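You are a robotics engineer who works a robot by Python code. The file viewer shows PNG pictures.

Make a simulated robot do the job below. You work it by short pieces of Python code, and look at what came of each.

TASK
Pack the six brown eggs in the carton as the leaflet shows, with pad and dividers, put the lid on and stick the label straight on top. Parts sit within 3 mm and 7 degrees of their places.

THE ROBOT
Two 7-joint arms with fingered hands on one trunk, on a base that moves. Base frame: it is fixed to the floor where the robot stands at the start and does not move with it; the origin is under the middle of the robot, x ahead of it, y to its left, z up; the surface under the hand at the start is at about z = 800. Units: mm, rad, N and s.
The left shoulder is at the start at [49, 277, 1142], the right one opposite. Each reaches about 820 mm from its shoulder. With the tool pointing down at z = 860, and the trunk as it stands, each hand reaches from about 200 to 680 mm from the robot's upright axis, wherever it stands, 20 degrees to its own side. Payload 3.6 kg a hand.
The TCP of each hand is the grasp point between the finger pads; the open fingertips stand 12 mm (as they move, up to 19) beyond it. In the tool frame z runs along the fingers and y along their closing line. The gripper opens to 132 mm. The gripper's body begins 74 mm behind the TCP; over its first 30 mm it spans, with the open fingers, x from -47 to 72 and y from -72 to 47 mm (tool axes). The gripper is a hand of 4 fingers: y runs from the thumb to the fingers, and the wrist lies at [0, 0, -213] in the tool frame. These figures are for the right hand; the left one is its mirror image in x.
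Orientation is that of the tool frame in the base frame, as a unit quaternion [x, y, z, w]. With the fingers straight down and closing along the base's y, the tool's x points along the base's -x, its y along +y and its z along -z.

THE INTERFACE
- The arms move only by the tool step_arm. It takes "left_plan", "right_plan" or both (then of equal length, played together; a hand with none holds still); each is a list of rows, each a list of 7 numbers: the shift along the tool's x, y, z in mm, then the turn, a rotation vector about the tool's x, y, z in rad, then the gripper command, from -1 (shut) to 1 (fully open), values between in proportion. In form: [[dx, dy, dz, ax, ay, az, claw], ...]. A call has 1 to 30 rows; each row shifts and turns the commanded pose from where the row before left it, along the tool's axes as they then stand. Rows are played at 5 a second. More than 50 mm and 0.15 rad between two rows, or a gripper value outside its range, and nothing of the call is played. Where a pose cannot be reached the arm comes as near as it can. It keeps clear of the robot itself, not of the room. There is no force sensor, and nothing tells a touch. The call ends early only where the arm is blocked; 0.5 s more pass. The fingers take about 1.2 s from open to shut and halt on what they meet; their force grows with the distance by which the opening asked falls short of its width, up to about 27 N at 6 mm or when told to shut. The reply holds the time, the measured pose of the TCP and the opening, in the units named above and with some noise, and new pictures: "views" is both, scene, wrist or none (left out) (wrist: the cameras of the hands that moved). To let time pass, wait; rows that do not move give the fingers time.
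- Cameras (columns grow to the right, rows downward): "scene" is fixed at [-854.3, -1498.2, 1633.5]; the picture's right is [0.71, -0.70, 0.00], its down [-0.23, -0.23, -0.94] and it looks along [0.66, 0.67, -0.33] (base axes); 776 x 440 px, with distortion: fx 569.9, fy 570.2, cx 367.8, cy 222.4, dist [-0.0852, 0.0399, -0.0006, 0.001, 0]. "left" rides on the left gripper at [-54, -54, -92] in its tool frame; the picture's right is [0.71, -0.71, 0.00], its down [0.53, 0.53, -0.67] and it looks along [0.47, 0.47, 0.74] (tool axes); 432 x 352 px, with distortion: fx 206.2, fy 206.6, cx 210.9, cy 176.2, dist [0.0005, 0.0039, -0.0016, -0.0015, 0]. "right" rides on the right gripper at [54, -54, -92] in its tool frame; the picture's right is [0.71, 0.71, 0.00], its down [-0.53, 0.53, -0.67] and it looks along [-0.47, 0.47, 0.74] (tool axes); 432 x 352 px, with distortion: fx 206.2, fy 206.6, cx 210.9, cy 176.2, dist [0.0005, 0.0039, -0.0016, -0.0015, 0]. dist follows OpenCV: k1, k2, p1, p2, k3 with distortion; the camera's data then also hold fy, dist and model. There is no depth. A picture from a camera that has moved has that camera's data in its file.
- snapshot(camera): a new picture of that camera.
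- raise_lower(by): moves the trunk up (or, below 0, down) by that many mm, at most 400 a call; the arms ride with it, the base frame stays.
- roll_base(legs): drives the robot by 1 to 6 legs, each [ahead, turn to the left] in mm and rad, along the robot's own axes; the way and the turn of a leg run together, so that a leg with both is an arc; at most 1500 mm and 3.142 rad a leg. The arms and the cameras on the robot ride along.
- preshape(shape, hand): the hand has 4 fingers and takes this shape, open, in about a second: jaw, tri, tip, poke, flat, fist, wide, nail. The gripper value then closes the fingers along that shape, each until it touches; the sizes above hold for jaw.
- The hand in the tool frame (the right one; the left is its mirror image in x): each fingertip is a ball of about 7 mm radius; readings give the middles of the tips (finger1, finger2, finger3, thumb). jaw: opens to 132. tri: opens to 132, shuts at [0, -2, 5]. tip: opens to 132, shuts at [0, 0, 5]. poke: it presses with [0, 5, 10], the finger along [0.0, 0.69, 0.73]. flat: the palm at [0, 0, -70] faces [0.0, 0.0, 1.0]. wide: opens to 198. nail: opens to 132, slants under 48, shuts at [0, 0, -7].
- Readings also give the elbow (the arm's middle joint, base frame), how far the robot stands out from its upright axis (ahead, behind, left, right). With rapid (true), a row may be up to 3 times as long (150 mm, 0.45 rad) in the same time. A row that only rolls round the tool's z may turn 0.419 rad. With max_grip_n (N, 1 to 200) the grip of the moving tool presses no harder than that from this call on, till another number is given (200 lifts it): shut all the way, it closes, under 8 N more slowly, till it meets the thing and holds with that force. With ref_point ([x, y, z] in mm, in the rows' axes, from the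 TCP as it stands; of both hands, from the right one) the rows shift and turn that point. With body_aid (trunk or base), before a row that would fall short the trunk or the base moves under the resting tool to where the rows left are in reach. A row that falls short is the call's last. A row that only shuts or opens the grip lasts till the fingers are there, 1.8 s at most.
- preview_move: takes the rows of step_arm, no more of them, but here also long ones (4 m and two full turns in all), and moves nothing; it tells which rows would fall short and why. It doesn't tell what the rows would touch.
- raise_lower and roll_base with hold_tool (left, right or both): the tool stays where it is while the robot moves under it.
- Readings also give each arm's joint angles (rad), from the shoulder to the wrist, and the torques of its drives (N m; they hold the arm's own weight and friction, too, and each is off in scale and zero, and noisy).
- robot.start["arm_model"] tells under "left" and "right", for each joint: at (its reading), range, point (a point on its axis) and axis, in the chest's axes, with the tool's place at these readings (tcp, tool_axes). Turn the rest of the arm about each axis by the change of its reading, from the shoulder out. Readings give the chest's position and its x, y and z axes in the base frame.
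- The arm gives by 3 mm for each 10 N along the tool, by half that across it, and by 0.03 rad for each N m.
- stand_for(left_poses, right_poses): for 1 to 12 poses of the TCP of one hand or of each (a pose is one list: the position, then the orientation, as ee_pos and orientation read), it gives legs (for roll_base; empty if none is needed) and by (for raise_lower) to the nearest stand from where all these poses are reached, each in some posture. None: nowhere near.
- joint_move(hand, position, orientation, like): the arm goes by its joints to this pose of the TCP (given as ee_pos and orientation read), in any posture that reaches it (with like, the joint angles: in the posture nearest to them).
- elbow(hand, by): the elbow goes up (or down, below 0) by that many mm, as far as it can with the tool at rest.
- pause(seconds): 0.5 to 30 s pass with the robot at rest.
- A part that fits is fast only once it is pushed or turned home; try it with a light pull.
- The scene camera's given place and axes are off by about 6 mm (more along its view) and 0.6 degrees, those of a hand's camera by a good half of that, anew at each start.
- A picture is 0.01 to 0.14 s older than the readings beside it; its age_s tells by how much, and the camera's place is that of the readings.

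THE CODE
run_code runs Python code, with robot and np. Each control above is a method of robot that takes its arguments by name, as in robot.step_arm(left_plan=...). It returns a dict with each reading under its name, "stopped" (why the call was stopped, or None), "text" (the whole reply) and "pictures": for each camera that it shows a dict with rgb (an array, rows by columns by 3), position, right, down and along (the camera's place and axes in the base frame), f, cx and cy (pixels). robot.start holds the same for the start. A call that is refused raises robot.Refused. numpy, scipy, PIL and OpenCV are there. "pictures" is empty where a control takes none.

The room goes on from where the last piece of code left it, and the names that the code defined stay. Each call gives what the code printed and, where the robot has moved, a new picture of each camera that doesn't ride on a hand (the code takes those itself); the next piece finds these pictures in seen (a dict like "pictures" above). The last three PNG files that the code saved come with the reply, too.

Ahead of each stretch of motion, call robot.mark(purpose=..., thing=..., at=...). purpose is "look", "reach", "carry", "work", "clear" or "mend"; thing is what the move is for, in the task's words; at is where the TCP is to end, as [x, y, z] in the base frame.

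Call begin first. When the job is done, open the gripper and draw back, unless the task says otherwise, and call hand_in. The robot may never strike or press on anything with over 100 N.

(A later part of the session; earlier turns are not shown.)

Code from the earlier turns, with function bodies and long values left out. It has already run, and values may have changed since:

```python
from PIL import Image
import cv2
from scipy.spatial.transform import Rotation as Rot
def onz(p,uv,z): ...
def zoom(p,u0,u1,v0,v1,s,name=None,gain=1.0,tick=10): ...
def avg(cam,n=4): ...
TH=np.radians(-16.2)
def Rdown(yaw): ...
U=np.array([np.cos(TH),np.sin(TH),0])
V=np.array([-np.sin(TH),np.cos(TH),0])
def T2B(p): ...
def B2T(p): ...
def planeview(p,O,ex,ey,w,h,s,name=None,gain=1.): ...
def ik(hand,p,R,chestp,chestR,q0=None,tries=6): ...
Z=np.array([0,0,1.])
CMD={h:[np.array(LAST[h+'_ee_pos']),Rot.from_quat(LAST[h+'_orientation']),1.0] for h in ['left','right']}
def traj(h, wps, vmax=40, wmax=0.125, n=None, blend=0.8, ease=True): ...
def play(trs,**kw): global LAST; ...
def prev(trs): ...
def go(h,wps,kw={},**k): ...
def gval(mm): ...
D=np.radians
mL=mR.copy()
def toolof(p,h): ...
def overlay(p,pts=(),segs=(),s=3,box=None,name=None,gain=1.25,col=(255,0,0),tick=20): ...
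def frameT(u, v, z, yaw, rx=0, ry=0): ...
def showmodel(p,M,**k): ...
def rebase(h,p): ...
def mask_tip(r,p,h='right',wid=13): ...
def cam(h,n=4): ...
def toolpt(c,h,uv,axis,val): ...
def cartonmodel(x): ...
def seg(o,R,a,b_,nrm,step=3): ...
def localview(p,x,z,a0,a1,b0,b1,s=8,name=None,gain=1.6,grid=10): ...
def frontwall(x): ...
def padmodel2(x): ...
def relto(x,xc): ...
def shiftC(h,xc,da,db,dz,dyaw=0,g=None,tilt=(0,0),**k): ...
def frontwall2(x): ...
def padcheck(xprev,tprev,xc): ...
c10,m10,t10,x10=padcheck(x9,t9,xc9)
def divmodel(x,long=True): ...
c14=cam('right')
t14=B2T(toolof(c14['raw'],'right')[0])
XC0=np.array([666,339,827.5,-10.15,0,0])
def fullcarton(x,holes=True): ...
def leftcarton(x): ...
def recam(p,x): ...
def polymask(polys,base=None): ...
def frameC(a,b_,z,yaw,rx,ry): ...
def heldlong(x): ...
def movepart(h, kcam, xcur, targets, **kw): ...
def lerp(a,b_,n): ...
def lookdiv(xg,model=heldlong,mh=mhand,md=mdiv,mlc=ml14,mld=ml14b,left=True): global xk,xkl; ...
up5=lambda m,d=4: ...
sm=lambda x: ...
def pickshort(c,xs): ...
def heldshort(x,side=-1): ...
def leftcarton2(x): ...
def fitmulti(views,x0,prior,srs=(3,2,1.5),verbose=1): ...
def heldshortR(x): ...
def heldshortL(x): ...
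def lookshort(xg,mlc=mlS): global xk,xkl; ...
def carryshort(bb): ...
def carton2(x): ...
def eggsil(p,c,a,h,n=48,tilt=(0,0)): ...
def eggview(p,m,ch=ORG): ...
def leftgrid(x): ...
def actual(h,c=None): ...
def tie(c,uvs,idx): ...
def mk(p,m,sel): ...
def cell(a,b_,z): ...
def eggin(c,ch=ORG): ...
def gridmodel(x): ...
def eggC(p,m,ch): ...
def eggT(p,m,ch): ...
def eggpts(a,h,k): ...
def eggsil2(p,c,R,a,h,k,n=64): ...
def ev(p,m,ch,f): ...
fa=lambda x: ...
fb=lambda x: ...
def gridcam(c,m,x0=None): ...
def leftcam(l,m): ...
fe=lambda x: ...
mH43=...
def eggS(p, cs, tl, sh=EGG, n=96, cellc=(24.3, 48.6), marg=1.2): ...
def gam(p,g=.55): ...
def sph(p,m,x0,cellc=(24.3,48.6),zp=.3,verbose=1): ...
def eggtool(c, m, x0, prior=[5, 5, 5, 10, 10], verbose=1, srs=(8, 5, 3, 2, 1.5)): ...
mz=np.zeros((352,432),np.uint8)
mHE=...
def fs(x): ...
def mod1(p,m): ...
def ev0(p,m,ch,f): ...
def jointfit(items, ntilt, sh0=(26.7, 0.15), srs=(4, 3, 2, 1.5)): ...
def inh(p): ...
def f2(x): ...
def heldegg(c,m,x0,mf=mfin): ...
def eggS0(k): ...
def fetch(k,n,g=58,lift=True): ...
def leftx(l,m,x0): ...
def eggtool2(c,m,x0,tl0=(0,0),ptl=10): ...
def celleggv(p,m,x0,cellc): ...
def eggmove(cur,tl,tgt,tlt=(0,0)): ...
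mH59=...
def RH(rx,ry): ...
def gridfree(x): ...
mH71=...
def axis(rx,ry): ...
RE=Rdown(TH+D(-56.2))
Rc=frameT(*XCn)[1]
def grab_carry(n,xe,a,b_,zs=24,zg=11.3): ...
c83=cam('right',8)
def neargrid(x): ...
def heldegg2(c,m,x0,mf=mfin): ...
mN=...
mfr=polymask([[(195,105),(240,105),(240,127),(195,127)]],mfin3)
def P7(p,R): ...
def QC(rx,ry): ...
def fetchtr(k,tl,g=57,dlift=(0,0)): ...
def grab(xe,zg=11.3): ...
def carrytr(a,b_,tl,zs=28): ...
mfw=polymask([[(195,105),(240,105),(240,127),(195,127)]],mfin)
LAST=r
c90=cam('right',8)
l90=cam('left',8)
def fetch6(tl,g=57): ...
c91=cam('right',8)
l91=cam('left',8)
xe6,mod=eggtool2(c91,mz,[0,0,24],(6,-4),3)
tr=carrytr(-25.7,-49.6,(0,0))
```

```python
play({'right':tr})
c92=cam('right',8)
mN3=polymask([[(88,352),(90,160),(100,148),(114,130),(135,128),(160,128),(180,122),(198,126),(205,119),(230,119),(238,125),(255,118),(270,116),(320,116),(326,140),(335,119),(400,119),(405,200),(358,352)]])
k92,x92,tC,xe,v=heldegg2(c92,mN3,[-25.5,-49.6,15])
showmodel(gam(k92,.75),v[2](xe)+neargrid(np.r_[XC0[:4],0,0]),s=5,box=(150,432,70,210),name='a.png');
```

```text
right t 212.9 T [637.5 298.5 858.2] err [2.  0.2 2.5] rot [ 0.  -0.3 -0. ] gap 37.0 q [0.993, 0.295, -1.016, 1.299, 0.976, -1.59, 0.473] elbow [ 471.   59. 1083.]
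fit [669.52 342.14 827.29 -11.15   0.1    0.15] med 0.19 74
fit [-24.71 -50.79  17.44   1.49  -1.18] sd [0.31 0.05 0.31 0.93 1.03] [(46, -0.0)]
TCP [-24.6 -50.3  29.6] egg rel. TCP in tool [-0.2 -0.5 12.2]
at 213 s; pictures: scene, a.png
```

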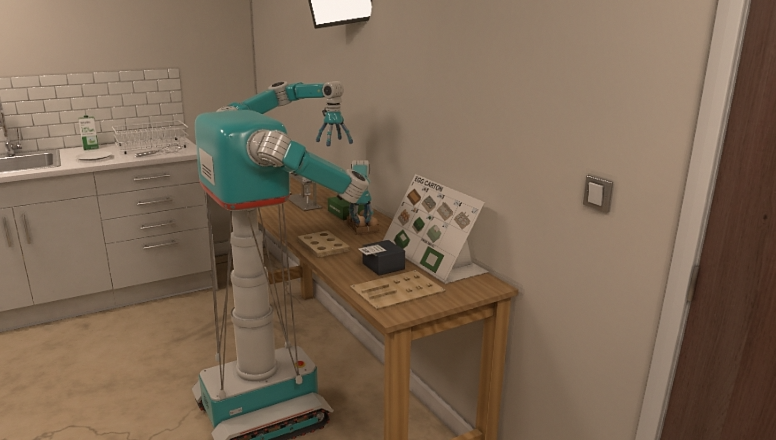

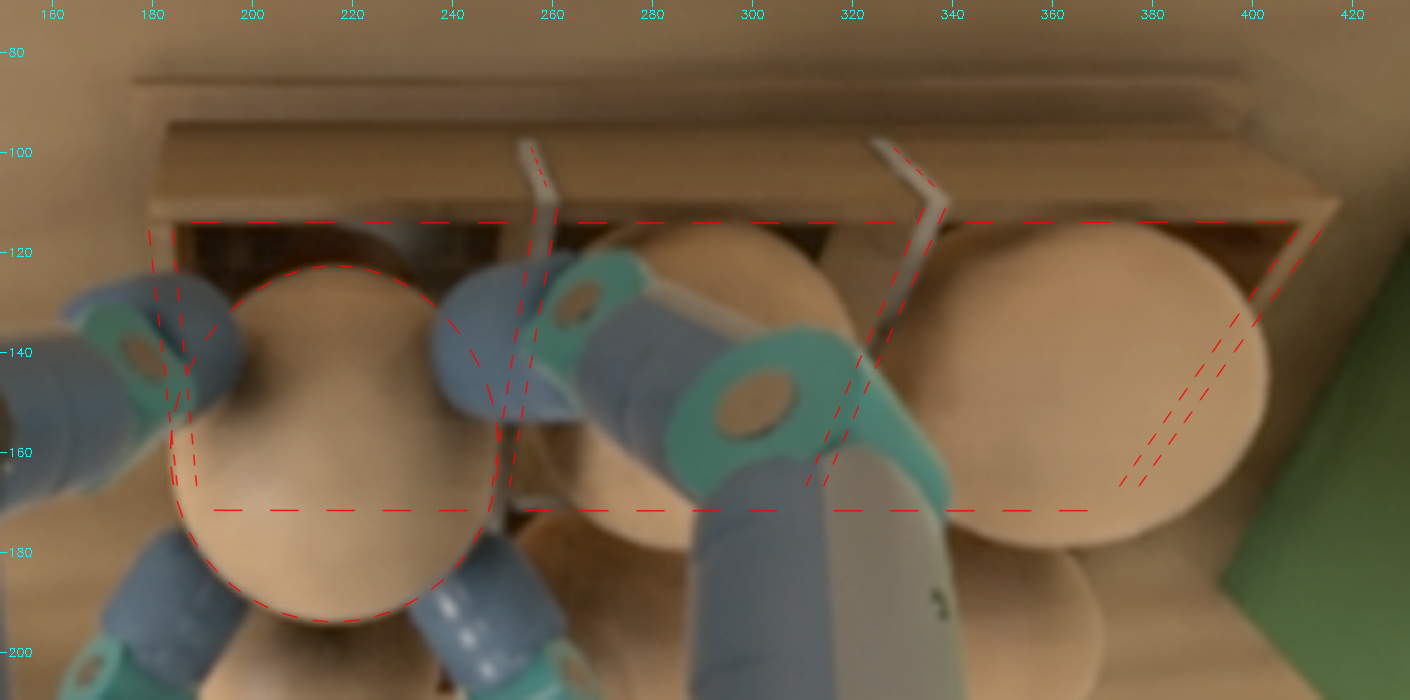

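```python
go('right',[(CMD['right'][0]+Rc.apply([-2.2,0.3,-9.9]),None,None)],n=3,kw=dict(max_grip_n=1.5))
mN4=polymask([[(255,122),(330,122),(335,128),(415,128),(415,200),(255,200)]],mN)
c93=cam('right',8); k93,x93,tC,xe,v=heldegg2(c93,mN4,[-26.7,-50.5,7.5],mfw); print(LAST['right_fingertips'])
showmodel(gam(k93,.75),v[2](xe),s=6,box=(120,315,100,215),name='a.png');
```

```text
right t 214.0 T [633.9 297.7 847.9] err [ 0.5 -1.4  2.1] rot [ 0.  -0.3 -0. ] gap 36.2 q [0.979, 0.286, -1.026, 1.286, 0.963, -1.573, 0.471] elbow [ 471.   60. 1078.]
fit [673.66 343.4  826.99 -10.17   0.11   0.14] med 0.14 29
fit [-29.5  -51.58   8.04   0.91   0.41] sd [0.72 0.25 0.56 5.53 6.41] [(29, -0.0)]
TCP [-30.  -50.9  21.2] egg rel. TCP in tool [-0.8 -0.1 13.1]
[[25.7, 0.3, 4.8], [0.2, 24.8, 5.4], [-25.0, 0.0, 5.8], [0.7, -25.6, 6.6]]
at 214 s; pictures: scene, a.png
```

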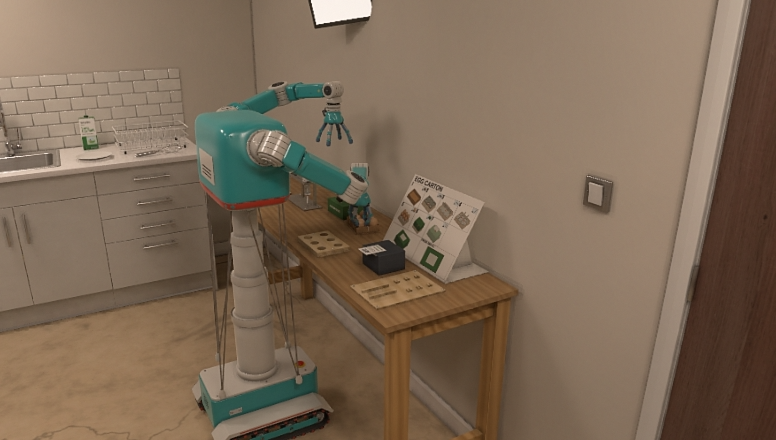

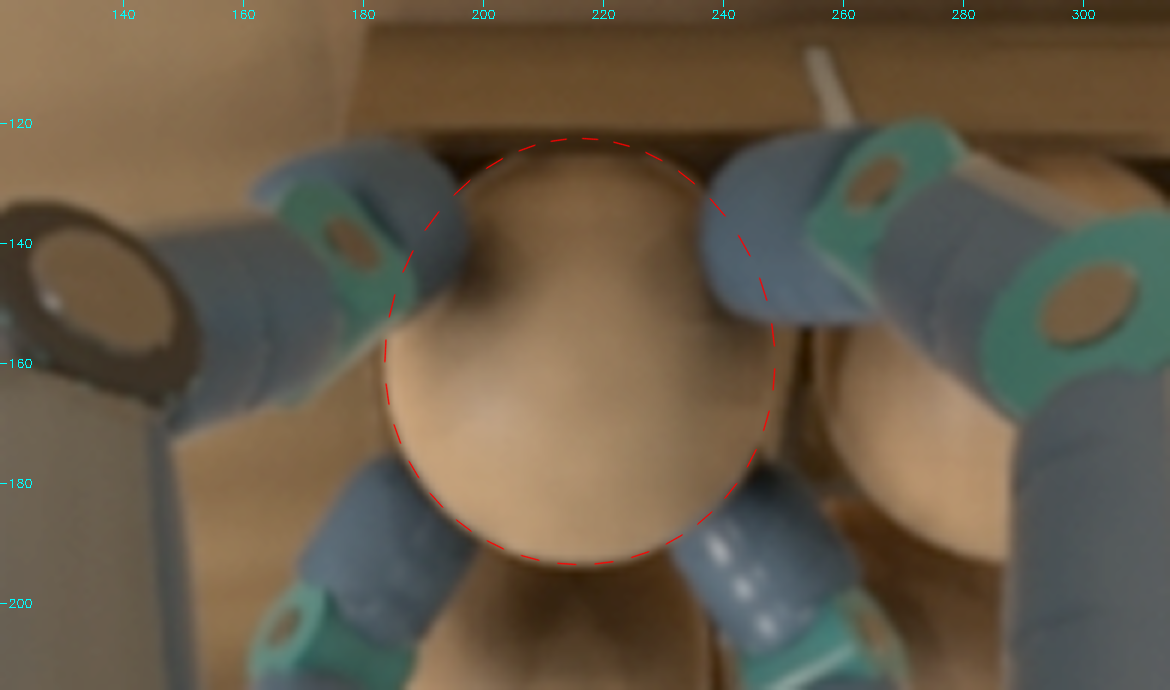

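```python
robot.mark(purpose='clear',thing='egg 6',at=[float(x) for x in cell(-26,-50,62)])
go('right',[(None,None,gval(48))],n=1,kw=dict(max_grip_n=1))
mN5=polymask([[(85,352),(85,160),(96,135),(118,126),(150,124),(176,114),(191,124),(205,128),(232,128),(244,120),(262,111),(288,112),(300,128),(325,132),(340,130),(415,132),(415,200),(358,352)]])
c94=cam('right',8); k94,x94,tC,xe,v=heldegg2(c94,mN5,[-27.5,-51.3,7],mfr); print(LAST['right_fingertips'])
showmodel(gam(k94,.75),v[2](xe)+neargrid(np.r_[XC0[:4],0,0]),s=5,box=(150,432,70,210),name='a.png');
```

```text
right t 215.3 T [633.9 297.7 848. ] err [ 0.5 -1.4  2.2] rot [ 0.  -0.3 -0.2] gap 48.5 q [0.979, 0.286, -1.026, 1.286, 0.963, -1.573, 0.471] elbow [ 471.   60. 1078.]
fit [673.1  342.75 827.74 -10.22  -0.03   0.18] med 0.11 28
fit [-29.32 -52.45   7.     4.61   1.1 ] sd [0.31 0.05 0.32 1.12 1.82] [(39, -0.0)]
TCP [-29.6 -50.1  20.4] egg rel. TCP in tool [-1.8 -1.5 13.4]
[[30.7, -0.1, 6.0], [0.4, 29.9, 4.4], [-31.3, 0.0, 5.0], [0.1, -31.6, 5.1]]
at 215 s; pictures: scene, a.png
```

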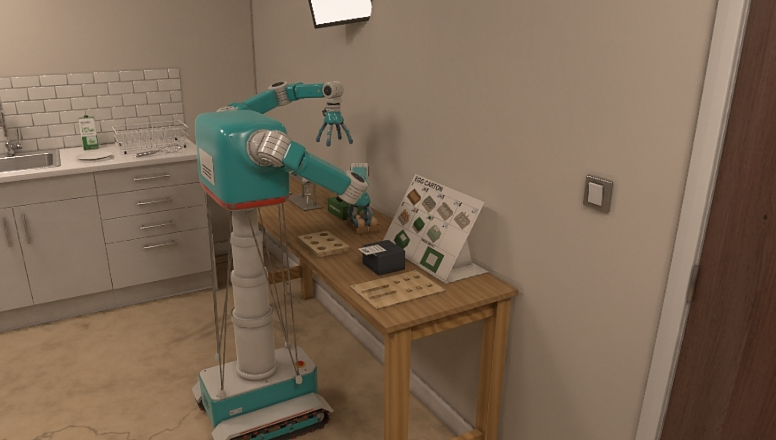

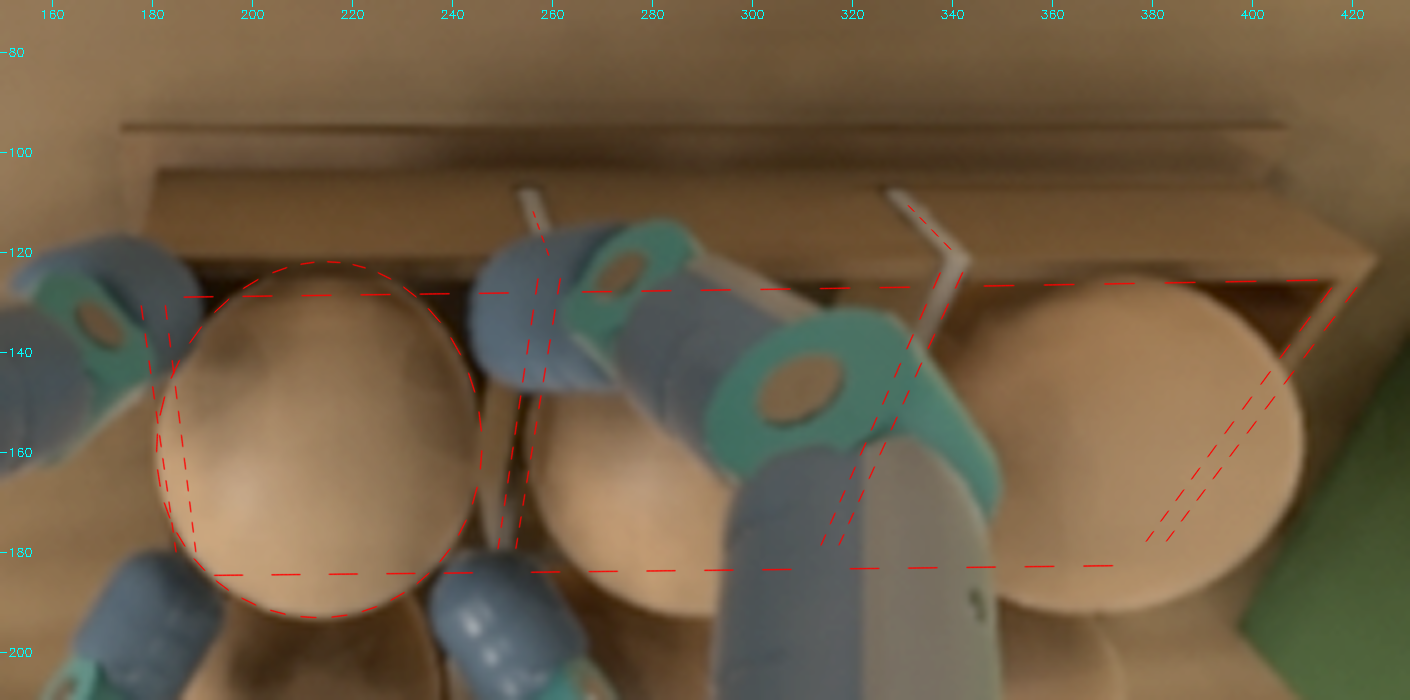

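```python
GRN=(-1.5,1.5,0)
def lidpts(x):
    o,R=frameT(x[0],x[1],800,x[2]); A,B,H=x[3:6]
    return o,R,A,B,H
def lidwire(x):
    o,R,A,B,H=lidpts(x); c=lambda i,j,k:o+R.apply([i*A,j*B,k*H]); S=[]
    for k in (0,1):
        S+=[(c(-1,-1,k),c(1,-1,k)),(c(1,-1,k),c(1,1,k)),(c(1,1,k),c(-1,1,k)),(c(-1,1,k),c(-1,-1,k))]
    S+=[(c(i,j,0),c(i,j,1)) for i in (-1,1) for j in (-1,1)]
    return S
xlid=np.array([688.5,542.5,0,53.5,78,65])
ims=[]
for nm in ['c83','c90','l86','l90','cL1','cL0']:
    im=overlay(gam(globals()[nm],.75),segs=lidwire(xlid),s=2,gain=1.05); cv2.putText(im,nm,(30,50),0,.8,(255,255,0),2); ims.append(im)
Image.fromarray(np.vstack([np.hstack(ims[:2]),np.hstack(ims[2:4])])).save('a.png'); Image.fromarray(np.hstack(ims[4:])).save('b.png')
```

```text
at 215 s; pictures: a.png, b.png
```

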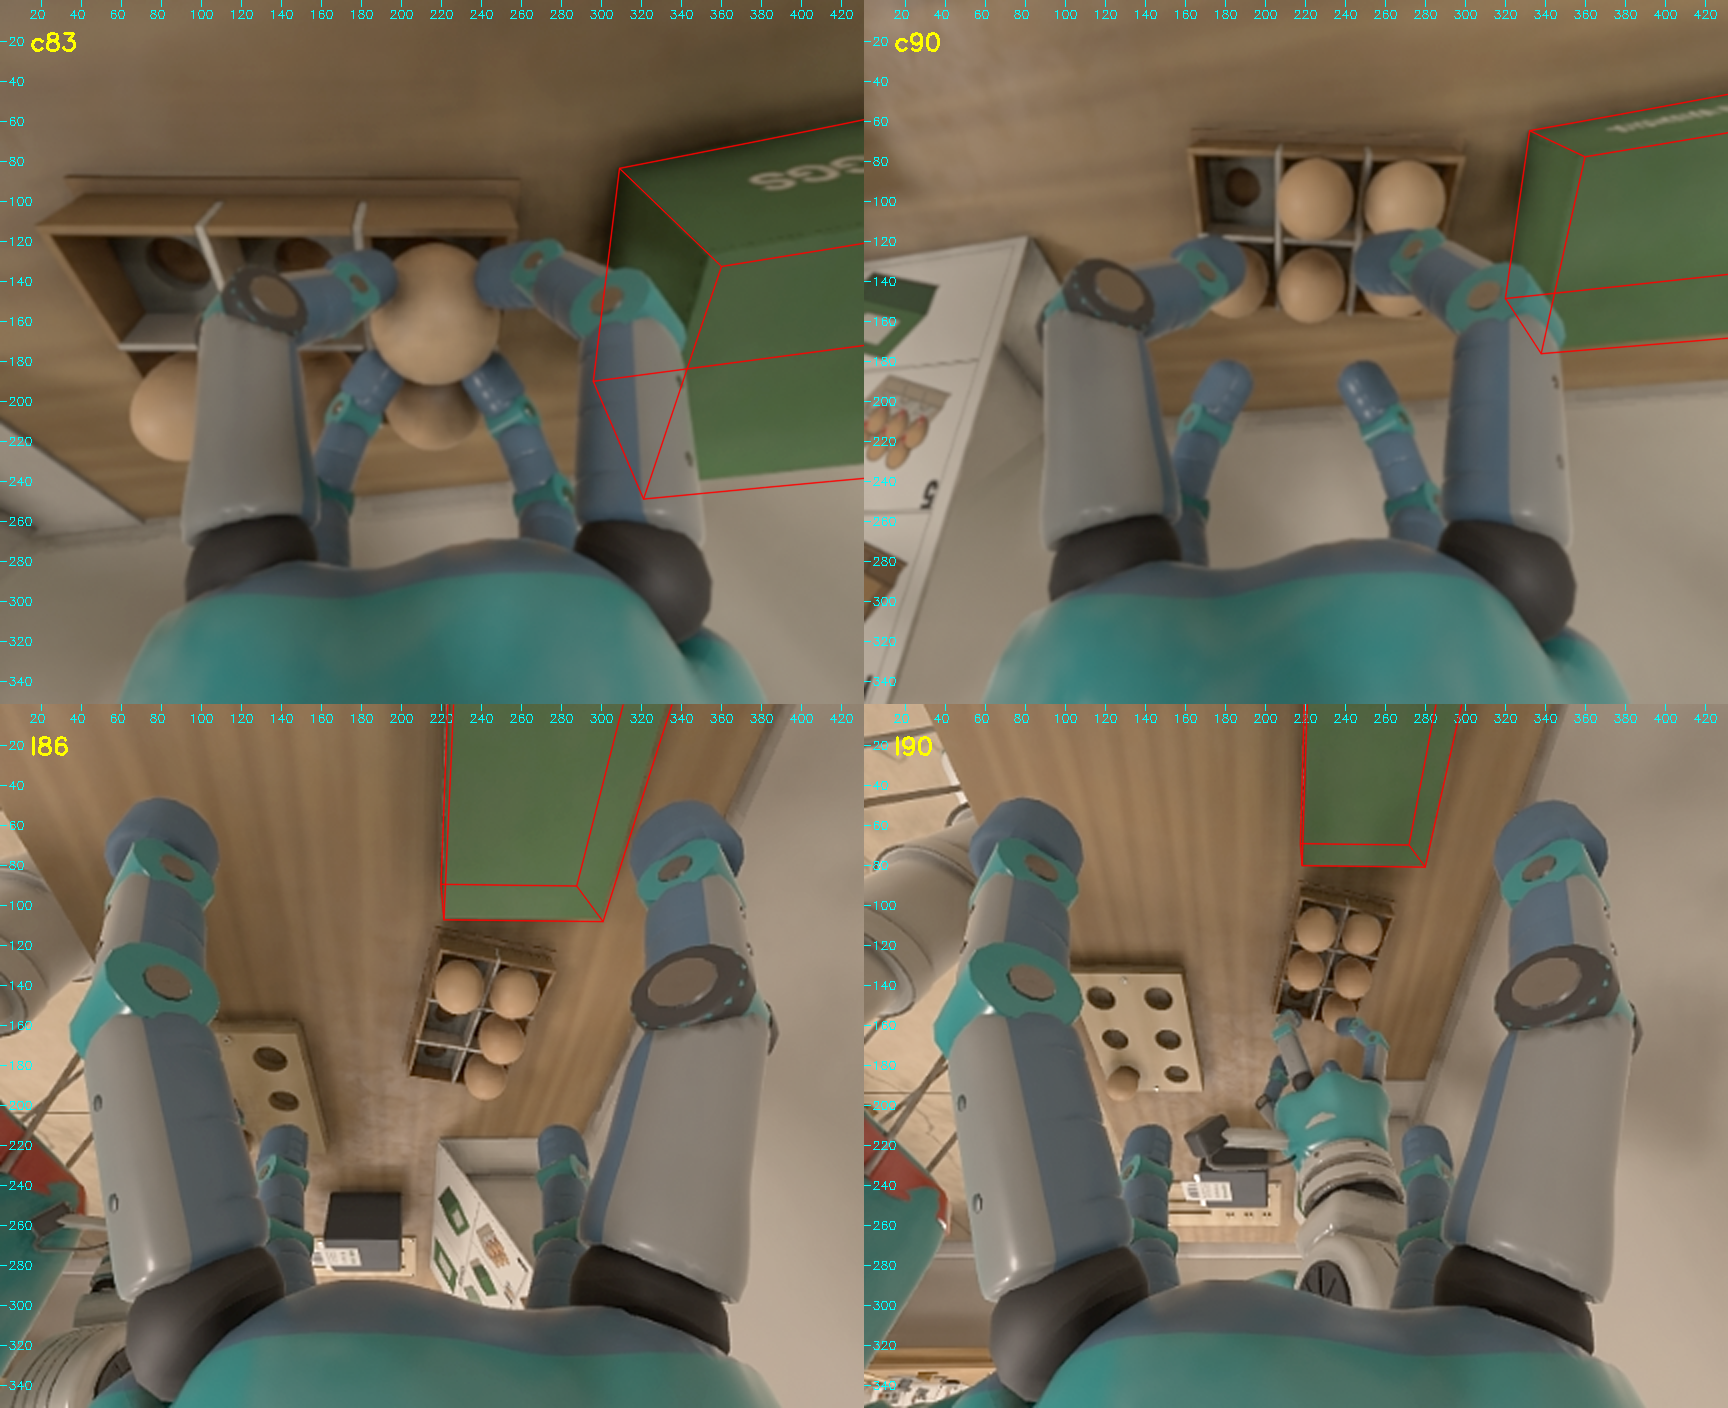

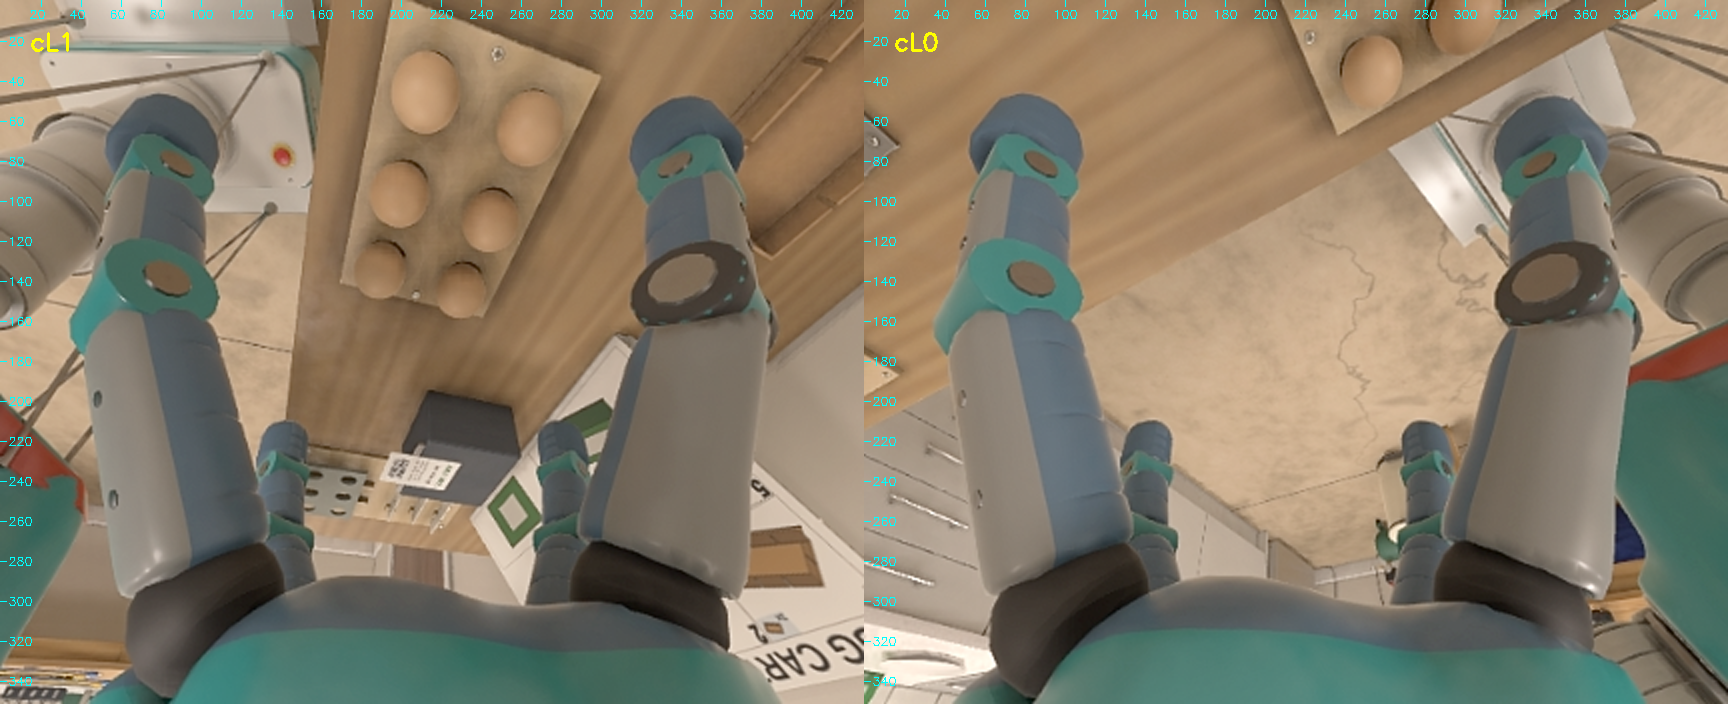

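```python
def boxsil(p,o,R,A,B,H,ch=GRN,n=20,inner=False):
    # outline edges of a box (origin: middle of its bottom) as seen from p
    Cc=R.inv().apply(p['position']-o); hd=np.array([A,B,H/2]); Cc=Cc-[0,0,H/2]; M=[]
    vis={(ax,s):s*Cc[ax]>hd[ax] for ax in range(3) for s in (-1,1)}
    for e in range(3):
        i,j=[k for k in range(3) if k!=e]
        for si in (-1,1):
            for sj in (-1,1):
                if vis[(i,si)]!=vis[(j,sj)] or (inner and vis[(i,si)] and vis[(j,sj)]):
                    a=np.zeros(3); a[i]=si*hd[i]; a[j]=sj*hd[j]; b_=a.copy(); a[e]=-hd[e]+2; b_[e]=hd[e]-2; nn=np.zeros(3); nn[i]=si; nn[j]=sj
                    sil=vis[(i,si)]!=vis[(j,sj)]
                    M.append((*seg(o+R.apply([0,0,H/2]),R,a,b_,nn/np.sqrt(2),-n),-1 if sil else 0,'step',ch if sil else (0,1,0)))
    return M
def fixedsil(p,x0,f,**k):
    # freeze which edges are in view at x0
    o,R,A,B,H=f(x0); L=[(R.inv().apply(m[0]-o)/[A,B,H],R.inv().apply(m[1]),R.inv().apply(m[2]),*m[3:]) for m in boxsil(p,o,R,A,B,H,**k)]
    def mod(x):
        o,R,A,B,H=f(x); return [(o+R.apply(m[0]*[A,B,H]),R.apply(m[1]),R.apply(m[2]),*m[3:]) for m in L]
    return mod
fl=lambda x:(*frameT(x[0],x[1],x[5],x[2]),x[3],x[3]+24.3,x[4])
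x0=np.array([688.7,542.5,0,53.5,60,800.]); VL=[]
for nm,m in (('c83',mN),('c90',mH59),('c44',mH43),('c47',mHE),('c71',mH71),('l86',mL),('l90',mL),('l82',mL)):
    p=globals()[nm]; VL.append((p,m,fixedsil(p,x0,fl,n=30,inner=nm[0]=='c')))
xlid=fitmulti(VL,x0,[5,5,3,3,5,1],srs=(5,3,2,1.5),verbose=0); print(xlid.round(2))
for sub in (VL[:5],VL[5:]): print(fitmulti(sub,xlid,[5,5,3,3,5,.3],srs=(3,2,1.5),verbose=0).round(2))
Image.fromarray(np.hstack([showmodel(gam(c83,.7),VL[0][2](xlid),s=4,box=(280,432,40,250)),showmodel(gam(c90,.7),VL[1][2](xlid),s=4,box=(280,432,20,230))])).save('a.png')
```

```text
[688.23 542.32   0.24  53.91  61.55 799.32]
[688.56 543.32   0.49  54.25  61.53 798.52]
[689.54 540.36   0.43  54.88  54.96 799.31]
at 215 s; pictures: a.png
```

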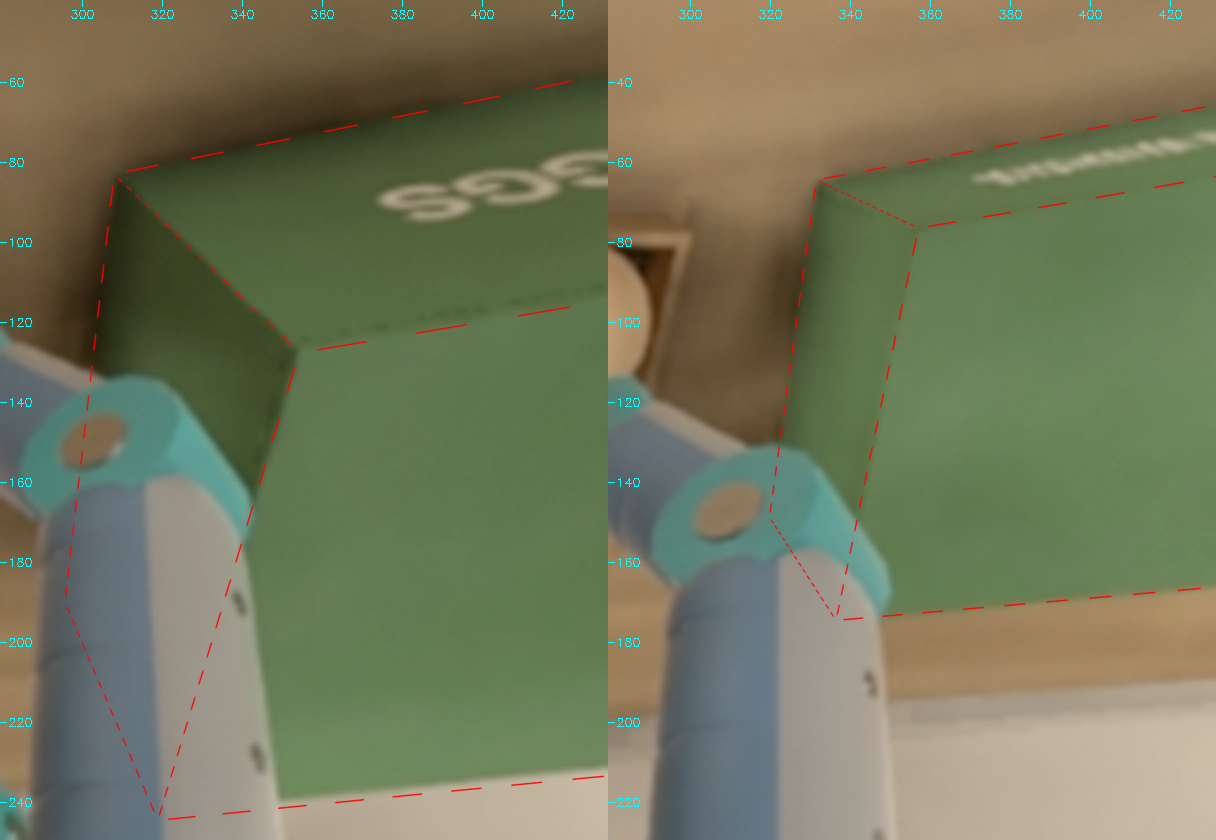

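```python
print(t14 if 't14' in globals() else '', t10)
ims=[zoom(gam(p,.8),0,432,0,352,2,None,1.1,20) for p in (l90,c14)]
Image.fromarray(np.hstack(ims)).save('a.png')
def fingerplane(p,h,ax,name=None):
    t,R=toolof(p['raw'],h); ex=R.apply(ax); ez=R.apply([0,0,1.])
    im=planeview(gam(p,.8),t+0*ex-110*ez,ex,ez,125,135,6,None,1.1)
    for r_ in range(0,125,10): cv2.line(im,(r_*6,0),(r_*6,8),(0,255,255)); cv2.putText(im,str(r_),(r_*6-8,22),0,.4,(0,255,255))
    for z in range(-110,25,10): cv2.line(im,(0,(z+110)*6),(8,(z+110)*6),(0,255,255)); cv2.putText(im,str(z),(10,(z+110)*6+4),0,.4,(0,255,255))
    return im
Image.fromarray(np.hstack([fingerplane(l90,'left',[0,-1,0]),fingerplane(c14,'right',[1,0,0])])).save('b.png')
```

```text
[666.78535293 341.54324508 855.22265988] [666.5773025  338.29366865 826.18935281]
at 215 s; pictures: a.png, b.png
```

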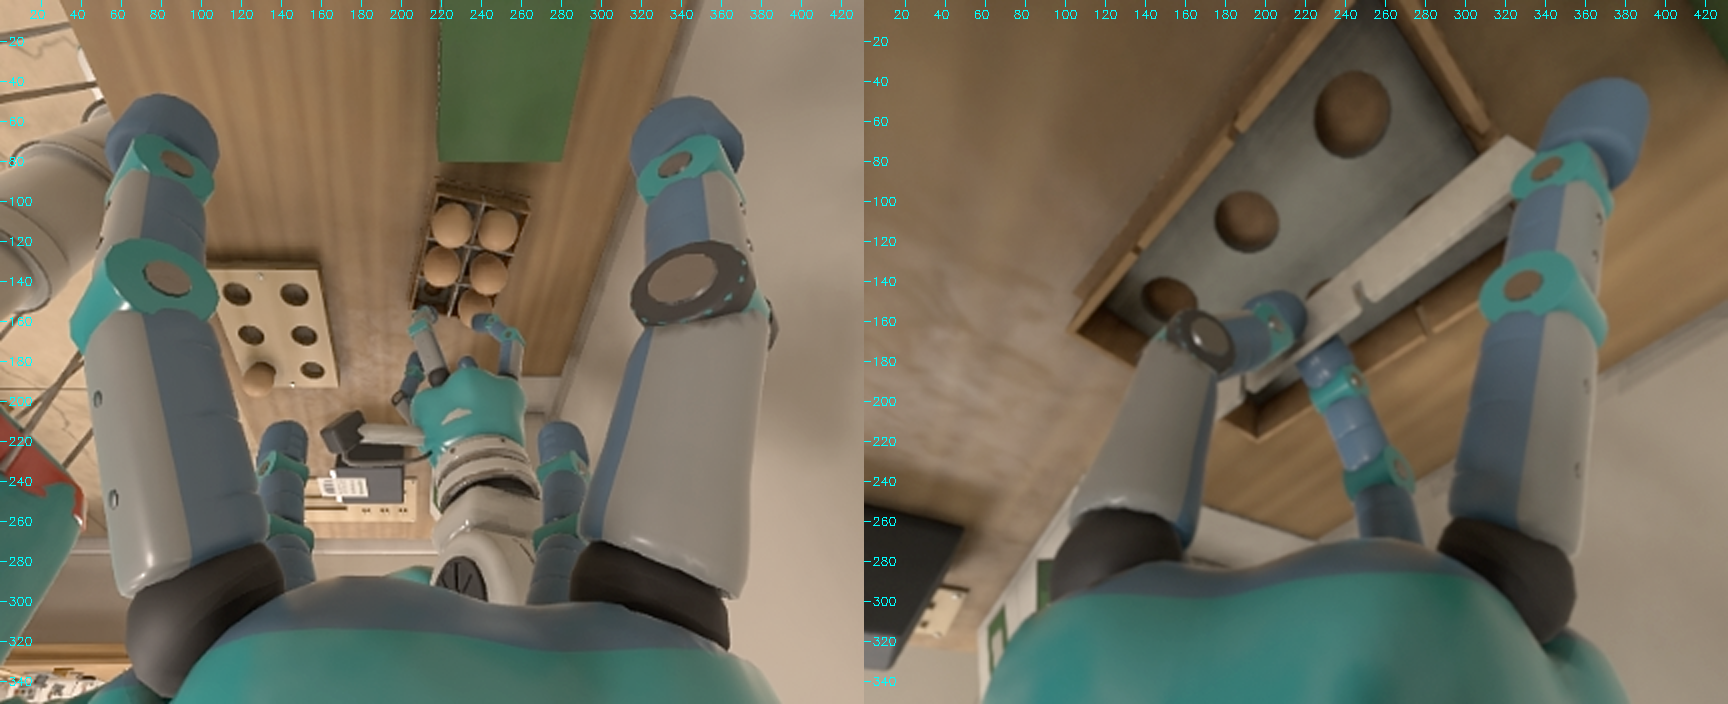

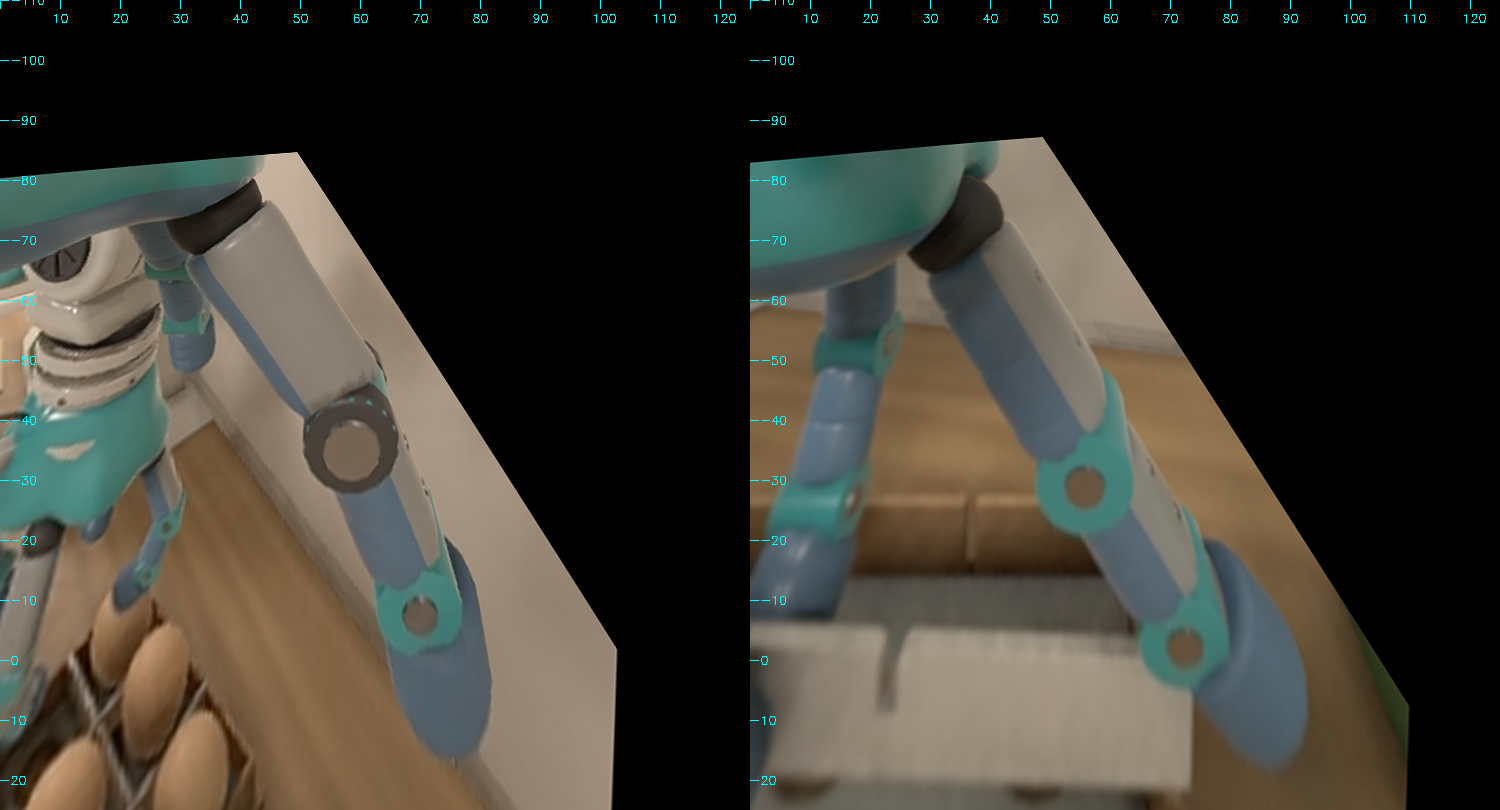

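```python
for q in ((300,197),(400,190),(200,206)): print('table back edge',B2T(onz(c90,q,800)).round(0))
S=avg('scene',4)
im=zoom(gam(S,.8),330,620,170,440,5,'a.png',1.1,20)
print(LAST['chest position'],LAST['left_joint angles'])
cp=np.array(LAST['chest position']); cR=np.array(LAST['chest axes']).T
t_,R_=toolof(l91['raw'],'left'); print('left y axis',B2T(R_.apply([0,1,0])).round(2),'cam',B2T(l91['position']-t_).round(0))
for yaw in (90,180):
    for dz in (0,-110):
        out=[]
        for p_,y_ in ((T2B([688.3,542.4,846]),.3),(T2B([670,342,850]),-11.2),(T2B([670,342,915]),-11.2)):
            Rl=Rdown(TH+D(yaw+y_)); q,e=ik('left',p_,Rl.as_matrix(),cp+[0,0,dz],cR,q0=LAST['left_joint angles'],tries=1); out.append((q.round(2).tolist(),round(e,1)))
        print(yaw,dz,'cam',B2T(Rl.apply([-54,-54,0])).round(0),out)
```

```text
table back edge [[833. 443. 800.]]
table back edge [[832. 590. 800.]]
table back edge [[839. 267. 800.]]
[259.0, 295.5, 1233.2] [1.681, 0.85, -1.246, 1.653, -1.323, 1.662, 1.955]
left y axis [-0.7  -0.71 -0.  ] cam [ 0. 76. 90.]
90 0 cam [63. 42.  0.] [([1.04, 0.54, -1.13, 1.21, -1.97, 1.4, 0.82], np.float64(3.0)), ([1.34, 0.1, -1.48, 0.87, -1.71, 1.23, 0.84], np.float64(10.2)), ([1.45, 0.17, -1.46, 0.99, -1.62, 1.31, 0.89], np.float64(6.4))]
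90 -110 cam [63. 42.  0.] [([1.33, 0.71, -1.33, 1.37, -1.64, 1.42, 0.92], np.float64(0.2)), ([1.64, 0.19, -1.64, 0.98, -1.34, 1.27, 0.86], np.float64(0.0)), ([1.72, 0.25, -1.56, 1.03, -1.31, 1.38, 0.88], np.float64(0.0))]
180 0 cam [-42.  63.   0.] [([1.04, 0.52, -1.12, 1.17, -1.96, 1.41, 2.36], np.float64(1.6)), ([1.34, 0.09, -1.48, 0.85, -1.69, 1.23, 2.4], np.float64(8.4)), ([1.47, 0.15, -1.49, 0.95, -1.58, 1.31, 2.44], np.float64(3.2))]
180 -110 cam [-42.  63.   0.] [([1.37, 0.71, -1.4, 1.36, -1.59, 1.38, 2.48], np.float64(1.7)), ([1.55, 0.2, -1.49, 1.01, -1.51, 1.35, 2.46], np.float64(2.5)), ([1.68, 0.26, -1.49, 1.05, -1.39, 1.41, 2.47], np.float64(2.2))]
at 215 s; pictures: a.png
```

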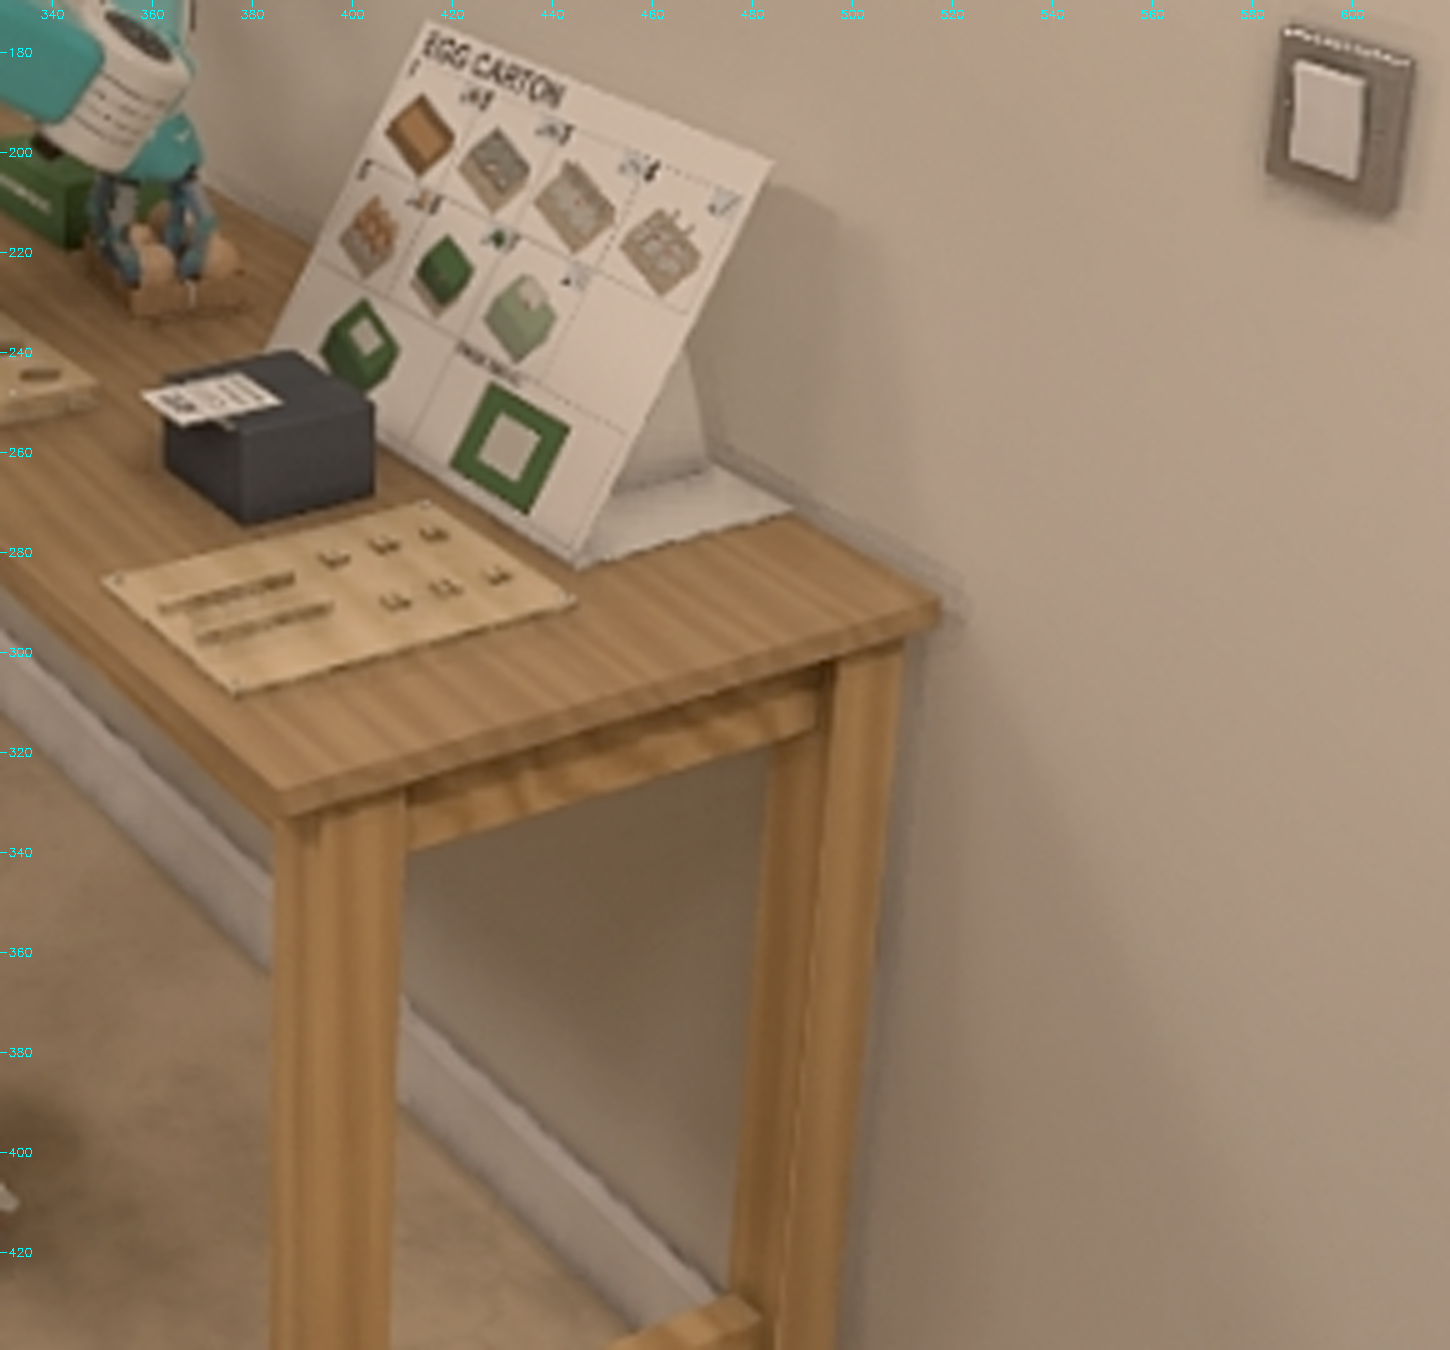

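```python
robot.mark(purpose='reach',thing='lid',at=[float(x) for x in T2B([688.3,542.4,846])])
r=robot.preshape(shape='wide',hand='left'); LAST=r; print(r['left_fingertips'],r['left_finger_gap'],B2T(np.array(r['left_ee_pos'])-CMD['left'][0]).round(1))
CMD['left'][2]=1.0
az=D(34); dirH=U*np.cos(az)+V*np.sin(az); latH=np.cross(Z,dirH)
ROBS=Rot.from_rotvec(-latH*D(26))*Rdown(TH+az-D(45))
camO=cell(-50.1,-74.4,0)-190*dirH+[0,0,130]; POBS=camO-ROBS.apply([54,-54,-92]); print('obs TCP',B2T(POBS).round(0),'z axis',B2T(ROBS.apply([0,0,1])).round(2))
CMD['right'][0]=actual('right',c94); p0=CMD['right'][0].copy()
trR=traj('right',[(p0+[0,0,10]+Rc.apply([0,-.6,0]),None,None,7),(p0+[0,0,44],None,None,18),(POBS,ROBS,1.0)],vmax=30)
RLID=Rdown(TH+D(90.3))
trL=traj('left',[(T2B([688.3,542.4,935]),RLID,.9),(T2B([688.3,542.4,890]),None,None,20)],vmax=34)
print(len(trR),len(trL)); prev({'right':trR,'left':trL})
Rp=Rdown(TH+D(90-11.2)); prev({'left':trL+[(T2B([688.3,542.4,846]),RLID,.9),(T2B([688.3,542.4,915]),RLID,.9),(T2B([670,342,915]),Rp,.9),(T2B([670,342,846]),Rp,.9)]})
```

```text
[[-103.7, 0.2, -16.7], [0.3, 103.1, -16.3], [103.2, 0.1, -16.8], [0.1, -102.1, -16.1]] 195.7 [-0.9 -1.1  0.5]
obs TCP [540. 233. 908.] z axis [ 0.36  0.25 -0.9 ]
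13 11
13 every row is in reach
left fingertips at the last pose, as now bent (base frame): [[840.0, 427.0, 907.0], [713.0, 356.0, 907.0], [784.0, 229.0, 908.0], [910.0, 300.0, 907.0]]
right fingertips at the last pose, as now bent (base frame): [[560.0, 90.0, 892.0], [597.0, 101.0, 912.0], [611.0, 60.0, 912.0], [573.0, 48.0, 893.0]]
15 left hand would fall short: row 14, 15 (row 14: the arm would meet the other arm; short by 22.0 mm and 0.017 rad; the last pose is in reach with the trunk moved by -200.0 mm; with body_aid the robot looks for a place from which the rows are in reach)
left fingertips at the last pose, as now bent (base frame): [[786.0, 232.0, 864.0], [647.0, 188.0, 864.0], [692.0, 49.0, 864.0], [829.0, 94.0, 863.0]]
at 216 s; pictures: scene
```

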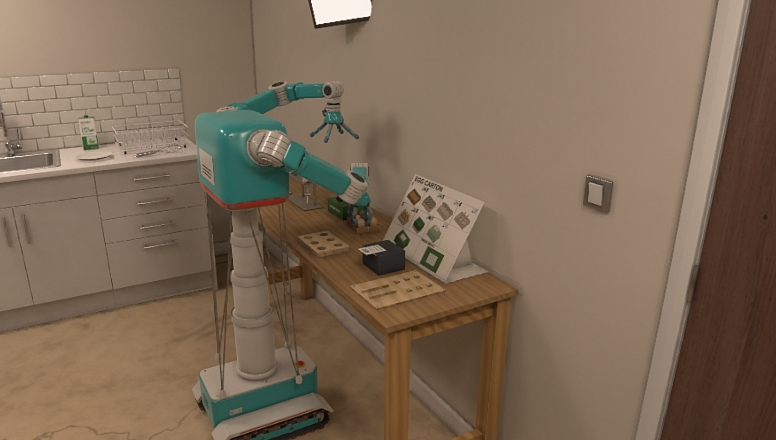

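```python
play({'right':trR,'left':[trL[0]]*0+trL})
c95=cam('right',8); l95=cam('left',8); print(LAST['left_fingertips'])
overlay(gam(c95,.75),segs=lidwire([*xlid[:3],53.9,78.2,61]),s=3,gain=1.1,name='a.png'); overlay(gam(l95,.75),segs=lidwire([*xlid[:3],53.9,78.2,60.5]),s=3,gain=1.1,name='b.png');
```

```text
right t 219.3 T [539.  234.6 906.7] err [-0.7  1.1 -1.8] rot [-0.1  0.3  0.1] gap 130.5 q [0.805, 0.819, -1.161, 2.248, 0.681, -1.36, 0.15] elbow [ 417. -102. 1096.]
left t 219.3 T [687.5 542.7 889.9] err [-0.8  0.3 -0.1] rot [-0.1  0.2  0.4] gap 189.5 q [1.274, 0.646, -1.424, 1.286, -1.669, 1.29, 0.897] elbow [ 488.  738. 1186.]
[[-100.9, 0.4, -14.4], [0.7, 100.9, -14.6], [100.5, 0.5, -14.4], [0.6, -101.4, -14.1]]
at 219 s; pictures: scene, a.png, b.png
```

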